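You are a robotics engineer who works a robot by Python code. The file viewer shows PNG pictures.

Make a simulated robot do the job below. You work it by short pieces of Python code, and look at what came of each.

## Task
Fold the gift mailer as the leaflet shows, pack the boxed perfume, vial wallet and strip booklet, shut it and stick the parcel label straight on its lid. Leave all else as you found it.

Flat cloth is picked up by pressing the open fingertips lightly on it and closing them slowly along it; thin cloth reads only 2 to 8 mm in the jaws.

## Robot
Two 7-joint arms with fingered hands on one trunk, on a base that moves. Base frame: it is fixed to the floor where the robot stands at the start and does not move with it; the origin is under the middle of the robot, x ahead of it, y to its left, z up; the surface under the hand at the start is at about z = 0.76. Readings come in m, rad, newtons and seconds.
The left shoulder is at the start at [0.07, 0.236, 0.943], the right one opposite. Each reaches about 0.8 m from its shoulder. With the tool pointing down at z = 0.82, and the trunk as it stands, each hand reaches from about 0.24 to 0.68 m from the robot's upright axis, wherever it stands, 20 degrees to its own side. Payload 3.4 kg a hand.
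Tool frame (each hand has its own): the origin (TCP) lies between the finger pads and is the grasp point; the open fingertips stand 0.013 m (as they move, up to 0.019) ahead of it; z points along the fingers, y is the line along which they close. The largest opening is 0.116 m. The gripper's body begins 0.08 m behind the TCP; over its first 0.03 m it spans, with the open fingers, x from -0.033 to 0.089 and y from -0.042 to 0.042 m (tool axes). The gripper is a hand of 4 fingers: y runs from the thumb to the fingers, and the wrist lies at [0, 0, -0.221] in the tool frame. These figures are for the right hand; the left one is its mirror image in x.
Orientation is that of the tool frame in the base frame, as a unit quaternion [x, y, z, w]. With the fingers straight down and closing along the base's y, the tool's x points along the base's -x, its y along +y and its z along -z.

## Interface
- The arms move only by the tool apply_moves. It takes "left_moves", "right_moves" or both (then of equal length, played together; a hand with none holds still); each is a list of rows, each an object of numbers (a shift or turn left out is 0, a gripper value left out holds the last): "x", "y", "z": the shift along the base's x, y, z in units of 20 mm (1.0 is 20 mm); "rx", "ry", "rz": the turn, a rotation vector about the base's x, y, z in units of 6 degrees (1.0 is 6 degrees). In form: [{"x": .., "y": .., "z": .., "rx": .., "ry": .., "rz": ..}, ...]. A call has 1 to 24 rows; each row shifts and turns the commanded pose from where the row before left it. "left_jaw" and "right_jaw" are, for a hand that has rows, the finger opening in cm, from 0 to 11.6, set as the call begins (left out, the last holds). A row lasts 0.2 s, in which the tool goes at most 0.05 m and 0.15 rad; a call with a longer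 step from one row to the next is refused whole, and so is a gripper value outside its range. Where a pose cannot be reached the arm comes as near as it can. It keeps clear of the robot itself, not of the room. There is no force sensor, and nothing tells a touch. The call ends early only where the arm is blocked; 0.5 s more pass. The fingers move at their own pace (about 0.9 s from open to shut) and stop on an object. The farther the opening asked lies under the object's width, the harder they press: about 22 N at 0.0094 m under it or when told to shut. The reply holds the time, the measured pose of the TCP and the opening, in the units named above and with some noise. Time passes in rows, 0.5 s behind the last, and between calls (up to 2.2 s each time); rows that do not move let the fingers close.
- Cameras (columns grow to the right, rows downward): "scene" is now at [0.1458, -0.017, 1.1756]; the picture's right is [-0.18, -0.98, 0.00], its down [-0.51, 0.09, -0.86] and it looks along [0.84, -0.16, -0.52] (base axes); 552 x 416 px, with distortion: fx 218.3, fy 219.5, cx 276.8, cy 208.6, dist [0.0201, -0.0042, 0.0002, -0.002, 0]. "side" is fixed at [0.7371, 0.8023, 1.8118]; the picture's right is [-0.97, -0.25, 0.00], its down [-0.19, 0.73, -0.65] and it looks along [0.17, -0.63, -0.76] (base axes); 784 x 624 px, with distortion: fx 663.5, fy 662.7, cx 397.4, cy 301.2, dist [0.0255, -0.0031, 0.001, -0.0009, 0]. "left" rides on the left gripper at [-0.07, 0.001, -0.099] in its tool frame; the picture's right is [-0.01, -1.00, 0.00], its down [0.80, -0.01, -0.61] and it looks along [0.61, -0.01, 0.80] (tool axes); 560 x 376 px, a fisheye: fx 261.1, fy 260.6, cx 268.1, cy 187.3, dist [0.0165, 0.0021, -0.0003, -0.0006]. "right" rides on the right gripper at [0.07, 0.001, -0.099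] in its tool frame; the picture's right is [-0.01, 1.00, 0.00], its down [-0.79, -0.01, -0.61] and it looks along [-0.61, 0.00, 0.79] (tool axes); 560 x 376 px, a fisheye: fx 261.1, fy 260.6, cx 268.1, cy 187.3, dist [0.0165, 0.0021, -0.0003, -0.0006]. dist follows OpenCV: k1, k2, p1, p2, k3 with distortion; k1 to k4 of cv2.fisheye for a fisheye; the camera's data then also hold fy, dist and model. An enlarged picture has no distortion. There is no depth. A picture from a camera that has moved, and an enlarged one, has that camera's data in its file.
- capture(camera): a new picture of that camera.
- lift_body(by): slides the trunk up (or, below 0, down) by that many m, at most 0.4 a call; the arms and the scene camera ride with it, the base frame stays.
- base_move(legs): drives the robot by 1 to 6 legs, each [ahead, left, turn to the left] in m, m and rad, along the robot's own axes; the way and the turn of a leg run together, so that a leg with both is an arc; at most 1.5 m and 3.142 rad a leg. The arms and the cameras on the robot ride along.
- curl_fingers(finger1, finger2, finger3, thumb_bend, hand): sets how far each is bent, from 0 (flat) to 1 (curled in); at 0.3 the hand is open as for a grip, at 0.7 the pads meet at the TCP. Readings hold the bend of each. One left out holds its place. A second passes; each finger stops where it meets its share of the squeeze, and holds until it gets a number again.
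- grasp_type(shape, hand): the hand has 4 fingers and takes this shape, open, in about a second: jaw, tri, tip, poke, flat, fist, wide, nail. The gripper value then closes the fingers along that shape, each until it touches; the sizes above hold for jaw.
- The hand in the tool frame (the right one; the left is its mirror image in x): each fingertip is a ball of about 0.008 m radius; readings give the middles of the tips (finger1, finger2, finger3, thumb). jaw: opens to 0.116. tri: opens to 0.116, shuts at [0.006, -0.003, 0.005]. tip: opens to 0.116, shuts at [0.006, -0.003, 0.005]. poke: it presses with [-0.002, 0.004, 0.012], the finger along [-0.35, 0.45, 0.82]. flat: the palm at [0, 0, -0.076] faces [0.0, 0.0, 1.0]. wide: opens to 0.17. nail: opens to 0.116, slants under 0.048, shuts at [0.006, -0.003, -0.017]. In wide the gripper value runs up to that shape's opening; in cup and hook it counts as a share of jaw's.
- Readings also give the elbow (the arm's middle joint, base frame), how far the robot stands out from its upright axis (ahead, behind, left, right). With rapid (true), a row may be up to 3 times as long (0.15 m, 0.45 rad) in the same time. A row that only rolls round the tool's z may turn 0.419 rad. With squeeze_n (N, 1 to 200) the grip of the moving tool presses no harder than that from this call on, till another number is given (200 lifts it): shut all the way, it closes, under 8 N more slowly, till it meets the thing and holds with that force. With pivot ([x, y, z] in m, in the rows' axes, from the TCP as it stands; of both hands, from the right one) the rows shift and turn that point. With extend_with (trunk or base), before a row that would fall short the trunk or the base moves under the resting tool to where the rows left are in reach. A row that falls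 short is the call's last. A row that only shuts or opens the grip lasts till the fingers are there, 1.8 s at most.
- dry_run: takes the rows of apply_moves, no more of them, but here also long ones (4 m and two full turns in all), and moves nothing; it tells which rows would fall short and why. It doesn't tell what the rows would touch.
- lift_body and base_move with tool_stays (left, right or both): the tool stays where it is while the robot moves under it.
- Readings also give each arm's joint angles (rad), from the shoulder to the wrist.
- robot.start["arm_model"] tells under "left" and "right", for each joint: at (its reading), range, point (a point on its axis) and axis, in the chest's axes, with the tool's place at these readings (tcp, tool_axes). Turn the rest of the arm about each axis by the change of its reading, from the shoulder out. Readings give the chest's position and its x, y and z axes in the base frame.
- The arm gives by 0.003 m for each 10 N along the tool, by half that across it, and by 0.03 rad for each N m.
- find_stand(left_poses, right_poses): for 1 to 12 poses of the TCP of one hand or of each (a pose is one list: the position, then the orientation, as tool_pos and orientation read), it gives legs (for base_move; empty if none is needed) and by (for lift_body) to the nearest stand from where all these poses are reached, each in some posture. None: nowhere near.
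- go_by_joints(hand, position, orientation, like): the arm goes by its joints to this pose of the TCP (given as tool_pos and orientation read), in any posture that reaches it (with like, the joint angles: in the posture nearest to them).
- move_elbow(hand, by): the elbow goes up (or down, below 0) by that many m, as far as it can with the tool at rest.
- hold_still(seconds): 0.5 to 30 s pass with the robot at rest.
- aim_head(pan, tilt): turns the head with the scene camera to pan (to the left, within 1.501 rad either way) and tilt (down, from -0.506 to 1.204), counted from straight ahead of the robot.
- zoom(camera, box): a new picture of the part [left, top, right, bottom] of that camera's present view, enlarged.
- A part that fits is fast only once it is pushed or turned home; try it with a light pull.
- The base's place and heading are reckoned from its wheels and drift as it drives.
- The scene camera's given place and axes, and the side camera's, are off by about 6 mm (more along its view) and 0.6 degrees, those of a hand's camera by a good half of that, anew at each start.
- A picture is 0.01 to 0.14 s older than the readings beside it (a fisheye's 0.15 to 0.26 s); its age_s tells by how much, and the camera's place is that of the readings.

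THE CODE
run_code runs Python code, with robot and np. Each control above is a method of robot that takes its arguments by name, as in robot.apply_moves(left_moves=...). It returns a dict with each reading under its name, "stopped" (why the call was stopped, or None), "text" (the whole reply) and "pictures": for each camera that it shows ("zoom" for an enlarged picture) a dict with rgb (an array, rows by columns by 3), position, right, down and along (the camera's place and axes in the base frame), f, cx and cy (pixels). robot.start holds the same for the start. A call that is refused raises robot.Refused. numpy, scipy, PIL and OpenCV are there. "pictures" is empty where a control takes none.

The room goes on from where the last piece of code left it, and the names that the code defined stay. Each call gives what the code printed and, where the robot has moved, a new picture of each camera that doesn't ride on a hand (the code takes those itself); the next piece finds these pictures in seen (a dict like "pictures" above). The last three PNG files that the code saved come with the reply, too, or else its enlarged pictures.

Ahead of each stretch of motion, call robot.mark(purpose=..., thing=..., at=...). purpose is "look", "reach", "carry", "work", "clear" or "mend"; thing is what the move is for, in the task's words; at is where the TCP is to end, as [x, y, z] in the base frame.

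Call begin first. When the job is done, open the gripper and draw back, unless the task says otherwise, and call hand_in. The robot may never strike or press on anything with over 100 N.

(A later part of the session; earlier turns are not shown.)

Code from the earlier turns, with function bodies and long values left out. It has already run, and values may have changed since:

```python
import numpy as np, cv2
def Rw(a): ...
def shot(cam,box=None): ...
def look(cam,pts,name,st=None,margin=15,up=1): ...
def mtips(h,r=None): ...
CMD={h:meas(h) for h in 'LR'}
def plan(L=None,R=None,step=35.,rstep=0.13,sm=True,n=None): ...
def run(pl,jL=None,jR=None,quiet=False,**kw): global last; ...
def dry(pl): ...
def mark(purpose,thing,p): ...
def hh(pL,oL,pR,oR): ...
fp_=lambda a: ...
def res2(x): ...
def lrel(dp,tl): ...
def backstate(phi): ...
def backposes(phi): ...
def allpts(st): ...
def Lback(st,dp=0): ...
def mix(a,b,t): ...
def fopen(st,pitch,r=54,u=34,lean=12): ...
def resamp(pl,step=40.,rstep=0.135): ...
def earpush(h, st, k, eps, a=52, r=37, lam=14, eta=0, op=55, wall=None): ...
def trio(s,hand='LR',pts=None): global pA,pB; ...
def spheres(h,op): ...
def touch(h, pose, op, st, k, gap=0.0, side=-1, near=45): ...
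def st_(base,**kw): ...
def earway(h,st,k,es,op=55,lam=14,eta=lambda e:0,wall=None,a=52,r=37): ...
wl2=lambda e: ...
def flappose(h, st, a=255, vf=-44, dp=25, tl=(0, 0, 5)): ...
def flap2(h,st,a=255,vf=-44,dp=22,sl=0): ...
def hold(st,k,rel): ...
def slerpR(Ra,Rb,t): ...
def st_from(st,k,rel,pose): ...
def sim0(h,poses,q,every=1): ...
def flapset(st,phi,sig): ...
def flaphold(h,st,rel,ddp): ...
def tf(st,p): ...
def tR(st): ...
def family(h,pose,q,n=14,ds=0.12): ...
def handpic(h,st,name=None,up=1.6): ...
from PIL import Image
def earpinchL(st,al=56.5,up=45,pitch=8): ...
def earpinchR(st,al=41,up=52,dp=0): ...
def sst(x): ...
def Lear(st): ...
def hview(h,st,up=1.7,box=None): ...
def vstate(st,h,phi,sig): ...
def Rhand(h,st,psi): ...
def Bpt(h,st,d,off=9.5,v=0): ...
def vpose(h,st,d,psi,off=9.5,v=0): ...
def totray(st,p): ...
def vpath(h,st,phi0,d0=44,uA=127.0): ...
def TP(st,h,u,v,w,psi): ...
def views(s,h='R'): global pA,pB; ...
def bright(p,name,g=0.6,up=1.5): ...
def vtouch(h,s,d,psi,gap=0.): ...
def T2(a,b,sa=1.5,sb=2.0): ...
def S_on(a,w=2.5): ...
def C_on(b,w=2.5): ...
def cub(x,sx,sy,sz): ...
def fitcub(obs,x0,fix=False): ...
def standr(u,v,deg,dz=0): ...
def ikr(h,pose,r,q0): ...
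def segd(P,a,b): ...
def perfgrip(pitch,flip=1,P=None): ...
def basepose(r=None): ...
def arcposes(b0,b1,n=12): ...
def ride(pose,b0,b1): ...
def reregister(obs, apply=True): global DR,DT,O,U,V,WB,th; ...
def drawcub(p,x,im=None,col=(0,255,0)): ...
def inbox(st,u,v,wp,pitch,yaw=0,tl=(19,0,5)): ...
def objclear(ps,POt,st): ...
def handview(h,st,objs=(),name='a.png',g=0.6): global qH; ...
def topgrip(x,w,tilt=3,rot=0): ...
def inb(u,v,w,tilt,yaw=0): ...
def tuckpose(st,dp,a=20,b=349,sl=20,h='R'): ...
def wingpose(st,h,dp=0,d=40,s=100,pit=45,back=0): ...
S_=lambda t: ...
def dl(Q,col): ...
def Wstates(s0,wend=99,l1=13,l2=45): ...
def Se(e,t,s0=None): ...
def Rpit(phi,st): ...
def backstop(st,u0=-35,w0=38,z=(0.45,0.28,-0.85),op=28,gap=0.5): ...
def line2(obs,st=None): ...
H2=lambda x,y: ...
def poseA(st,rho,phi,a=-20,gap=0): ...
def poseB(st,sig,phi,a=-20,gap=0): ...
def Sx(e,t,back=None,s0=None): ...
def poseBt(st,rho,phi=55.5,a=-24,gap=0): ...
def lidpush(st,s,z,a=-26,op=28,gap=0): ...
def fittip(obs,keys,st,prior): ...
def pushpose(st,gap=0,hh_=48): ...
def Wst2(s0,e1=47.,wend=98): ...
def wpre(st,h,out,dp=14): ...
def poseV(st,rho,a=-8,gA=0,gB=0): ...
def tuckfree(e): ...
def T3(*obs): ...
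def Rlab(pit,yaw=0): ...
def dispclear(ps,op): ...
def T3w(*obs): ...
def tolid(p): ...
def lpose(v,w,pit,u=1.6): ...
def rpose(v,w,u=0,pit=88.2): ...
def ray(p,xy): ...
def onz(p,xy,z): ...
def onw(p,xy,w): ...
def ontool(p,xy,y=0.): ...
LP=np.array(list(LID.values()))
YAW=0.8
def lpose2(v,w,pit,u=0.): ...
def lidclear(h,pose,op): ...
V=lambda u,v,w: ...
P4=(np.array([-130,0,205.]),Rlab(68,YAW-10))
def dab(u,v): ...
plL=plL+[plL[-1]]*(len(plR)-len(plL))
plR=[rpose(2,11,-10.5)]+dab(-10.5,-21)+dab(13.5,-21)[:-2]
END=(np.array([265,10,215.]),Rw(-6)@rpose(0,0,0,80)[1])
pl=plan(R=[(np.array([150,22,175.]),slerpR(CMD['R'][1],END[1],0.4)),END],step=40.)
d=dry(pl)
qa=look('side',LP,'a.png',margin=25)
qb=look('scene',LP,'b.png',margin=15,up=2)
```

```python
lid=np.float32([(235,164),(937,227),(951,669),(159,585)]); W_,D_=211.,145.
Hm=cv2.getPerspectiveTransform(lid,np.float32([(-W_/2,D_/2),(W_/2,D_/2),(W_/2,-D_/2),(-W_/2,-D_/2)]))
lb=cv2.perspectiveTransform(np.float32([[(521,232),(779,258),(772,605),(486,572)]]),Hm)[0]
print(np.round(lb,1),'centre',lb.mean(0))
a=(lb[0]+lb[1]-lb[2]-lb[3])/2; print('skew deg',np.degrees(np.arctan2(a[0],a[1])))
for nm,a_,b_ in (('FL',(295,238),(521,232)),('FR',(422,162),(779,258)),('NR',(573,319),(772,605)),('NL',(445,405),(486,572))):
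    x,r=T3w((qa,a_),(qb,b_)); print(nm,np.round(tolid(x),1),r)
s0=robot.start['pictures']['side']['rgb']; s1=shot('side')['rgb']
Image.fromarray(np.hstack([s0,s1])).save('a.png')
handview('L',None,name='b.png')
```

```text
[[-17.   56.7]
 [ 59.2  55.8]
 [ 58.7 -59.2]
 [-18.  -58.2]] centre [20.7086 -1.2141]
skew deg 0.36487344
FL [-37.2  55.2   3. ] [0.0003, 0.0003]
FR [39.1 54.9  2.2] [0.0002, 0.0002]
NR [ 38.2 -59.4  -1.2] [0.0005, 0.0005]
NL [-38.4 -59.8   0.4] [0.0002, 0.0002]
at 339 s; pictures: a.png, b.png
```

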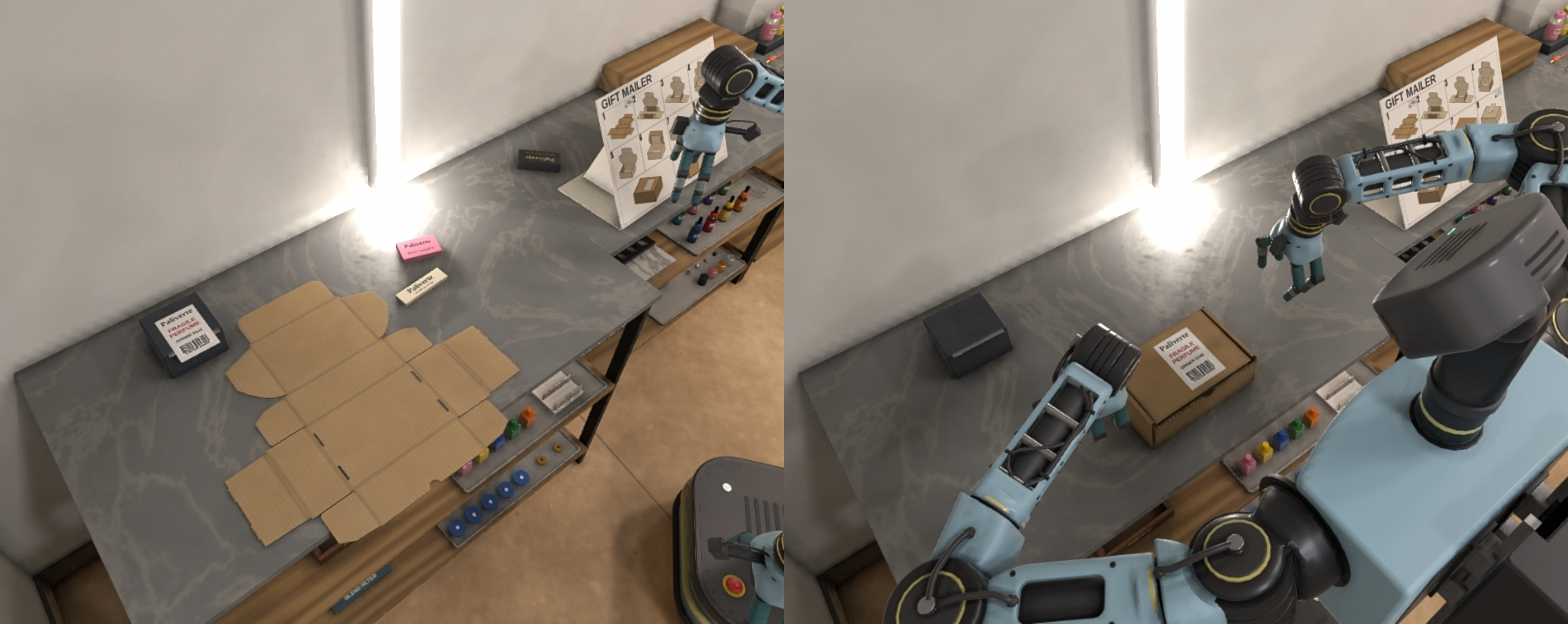

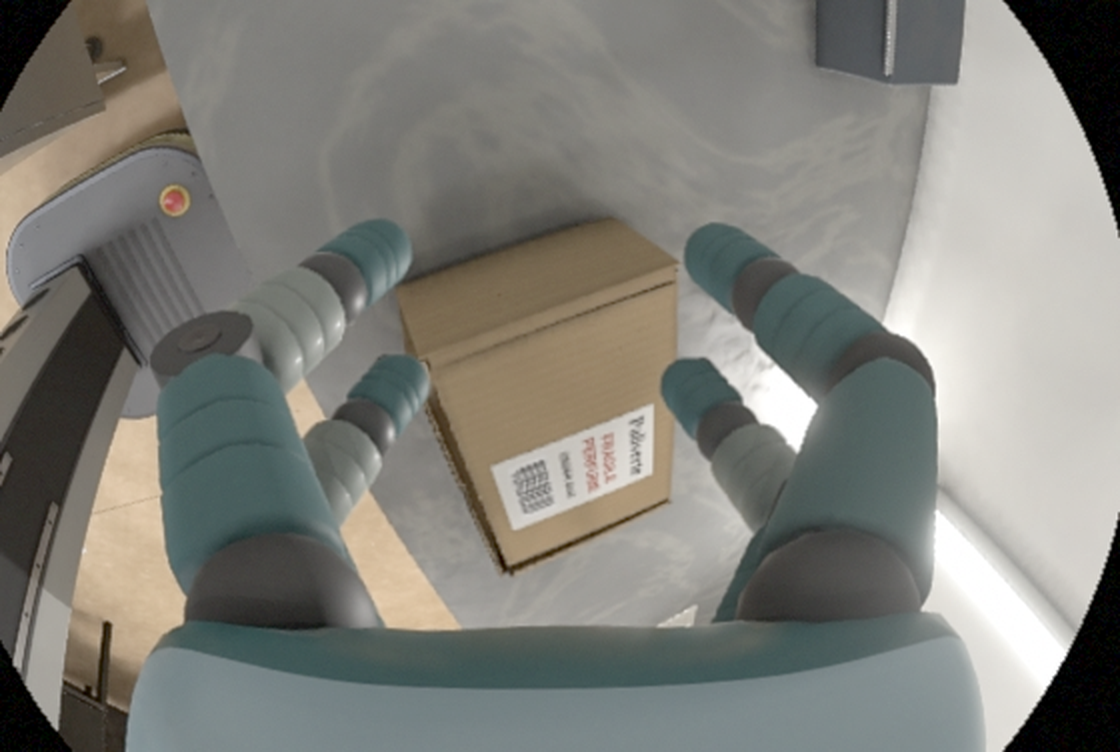

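Request:
hand_in()

```text
Handed in.
```

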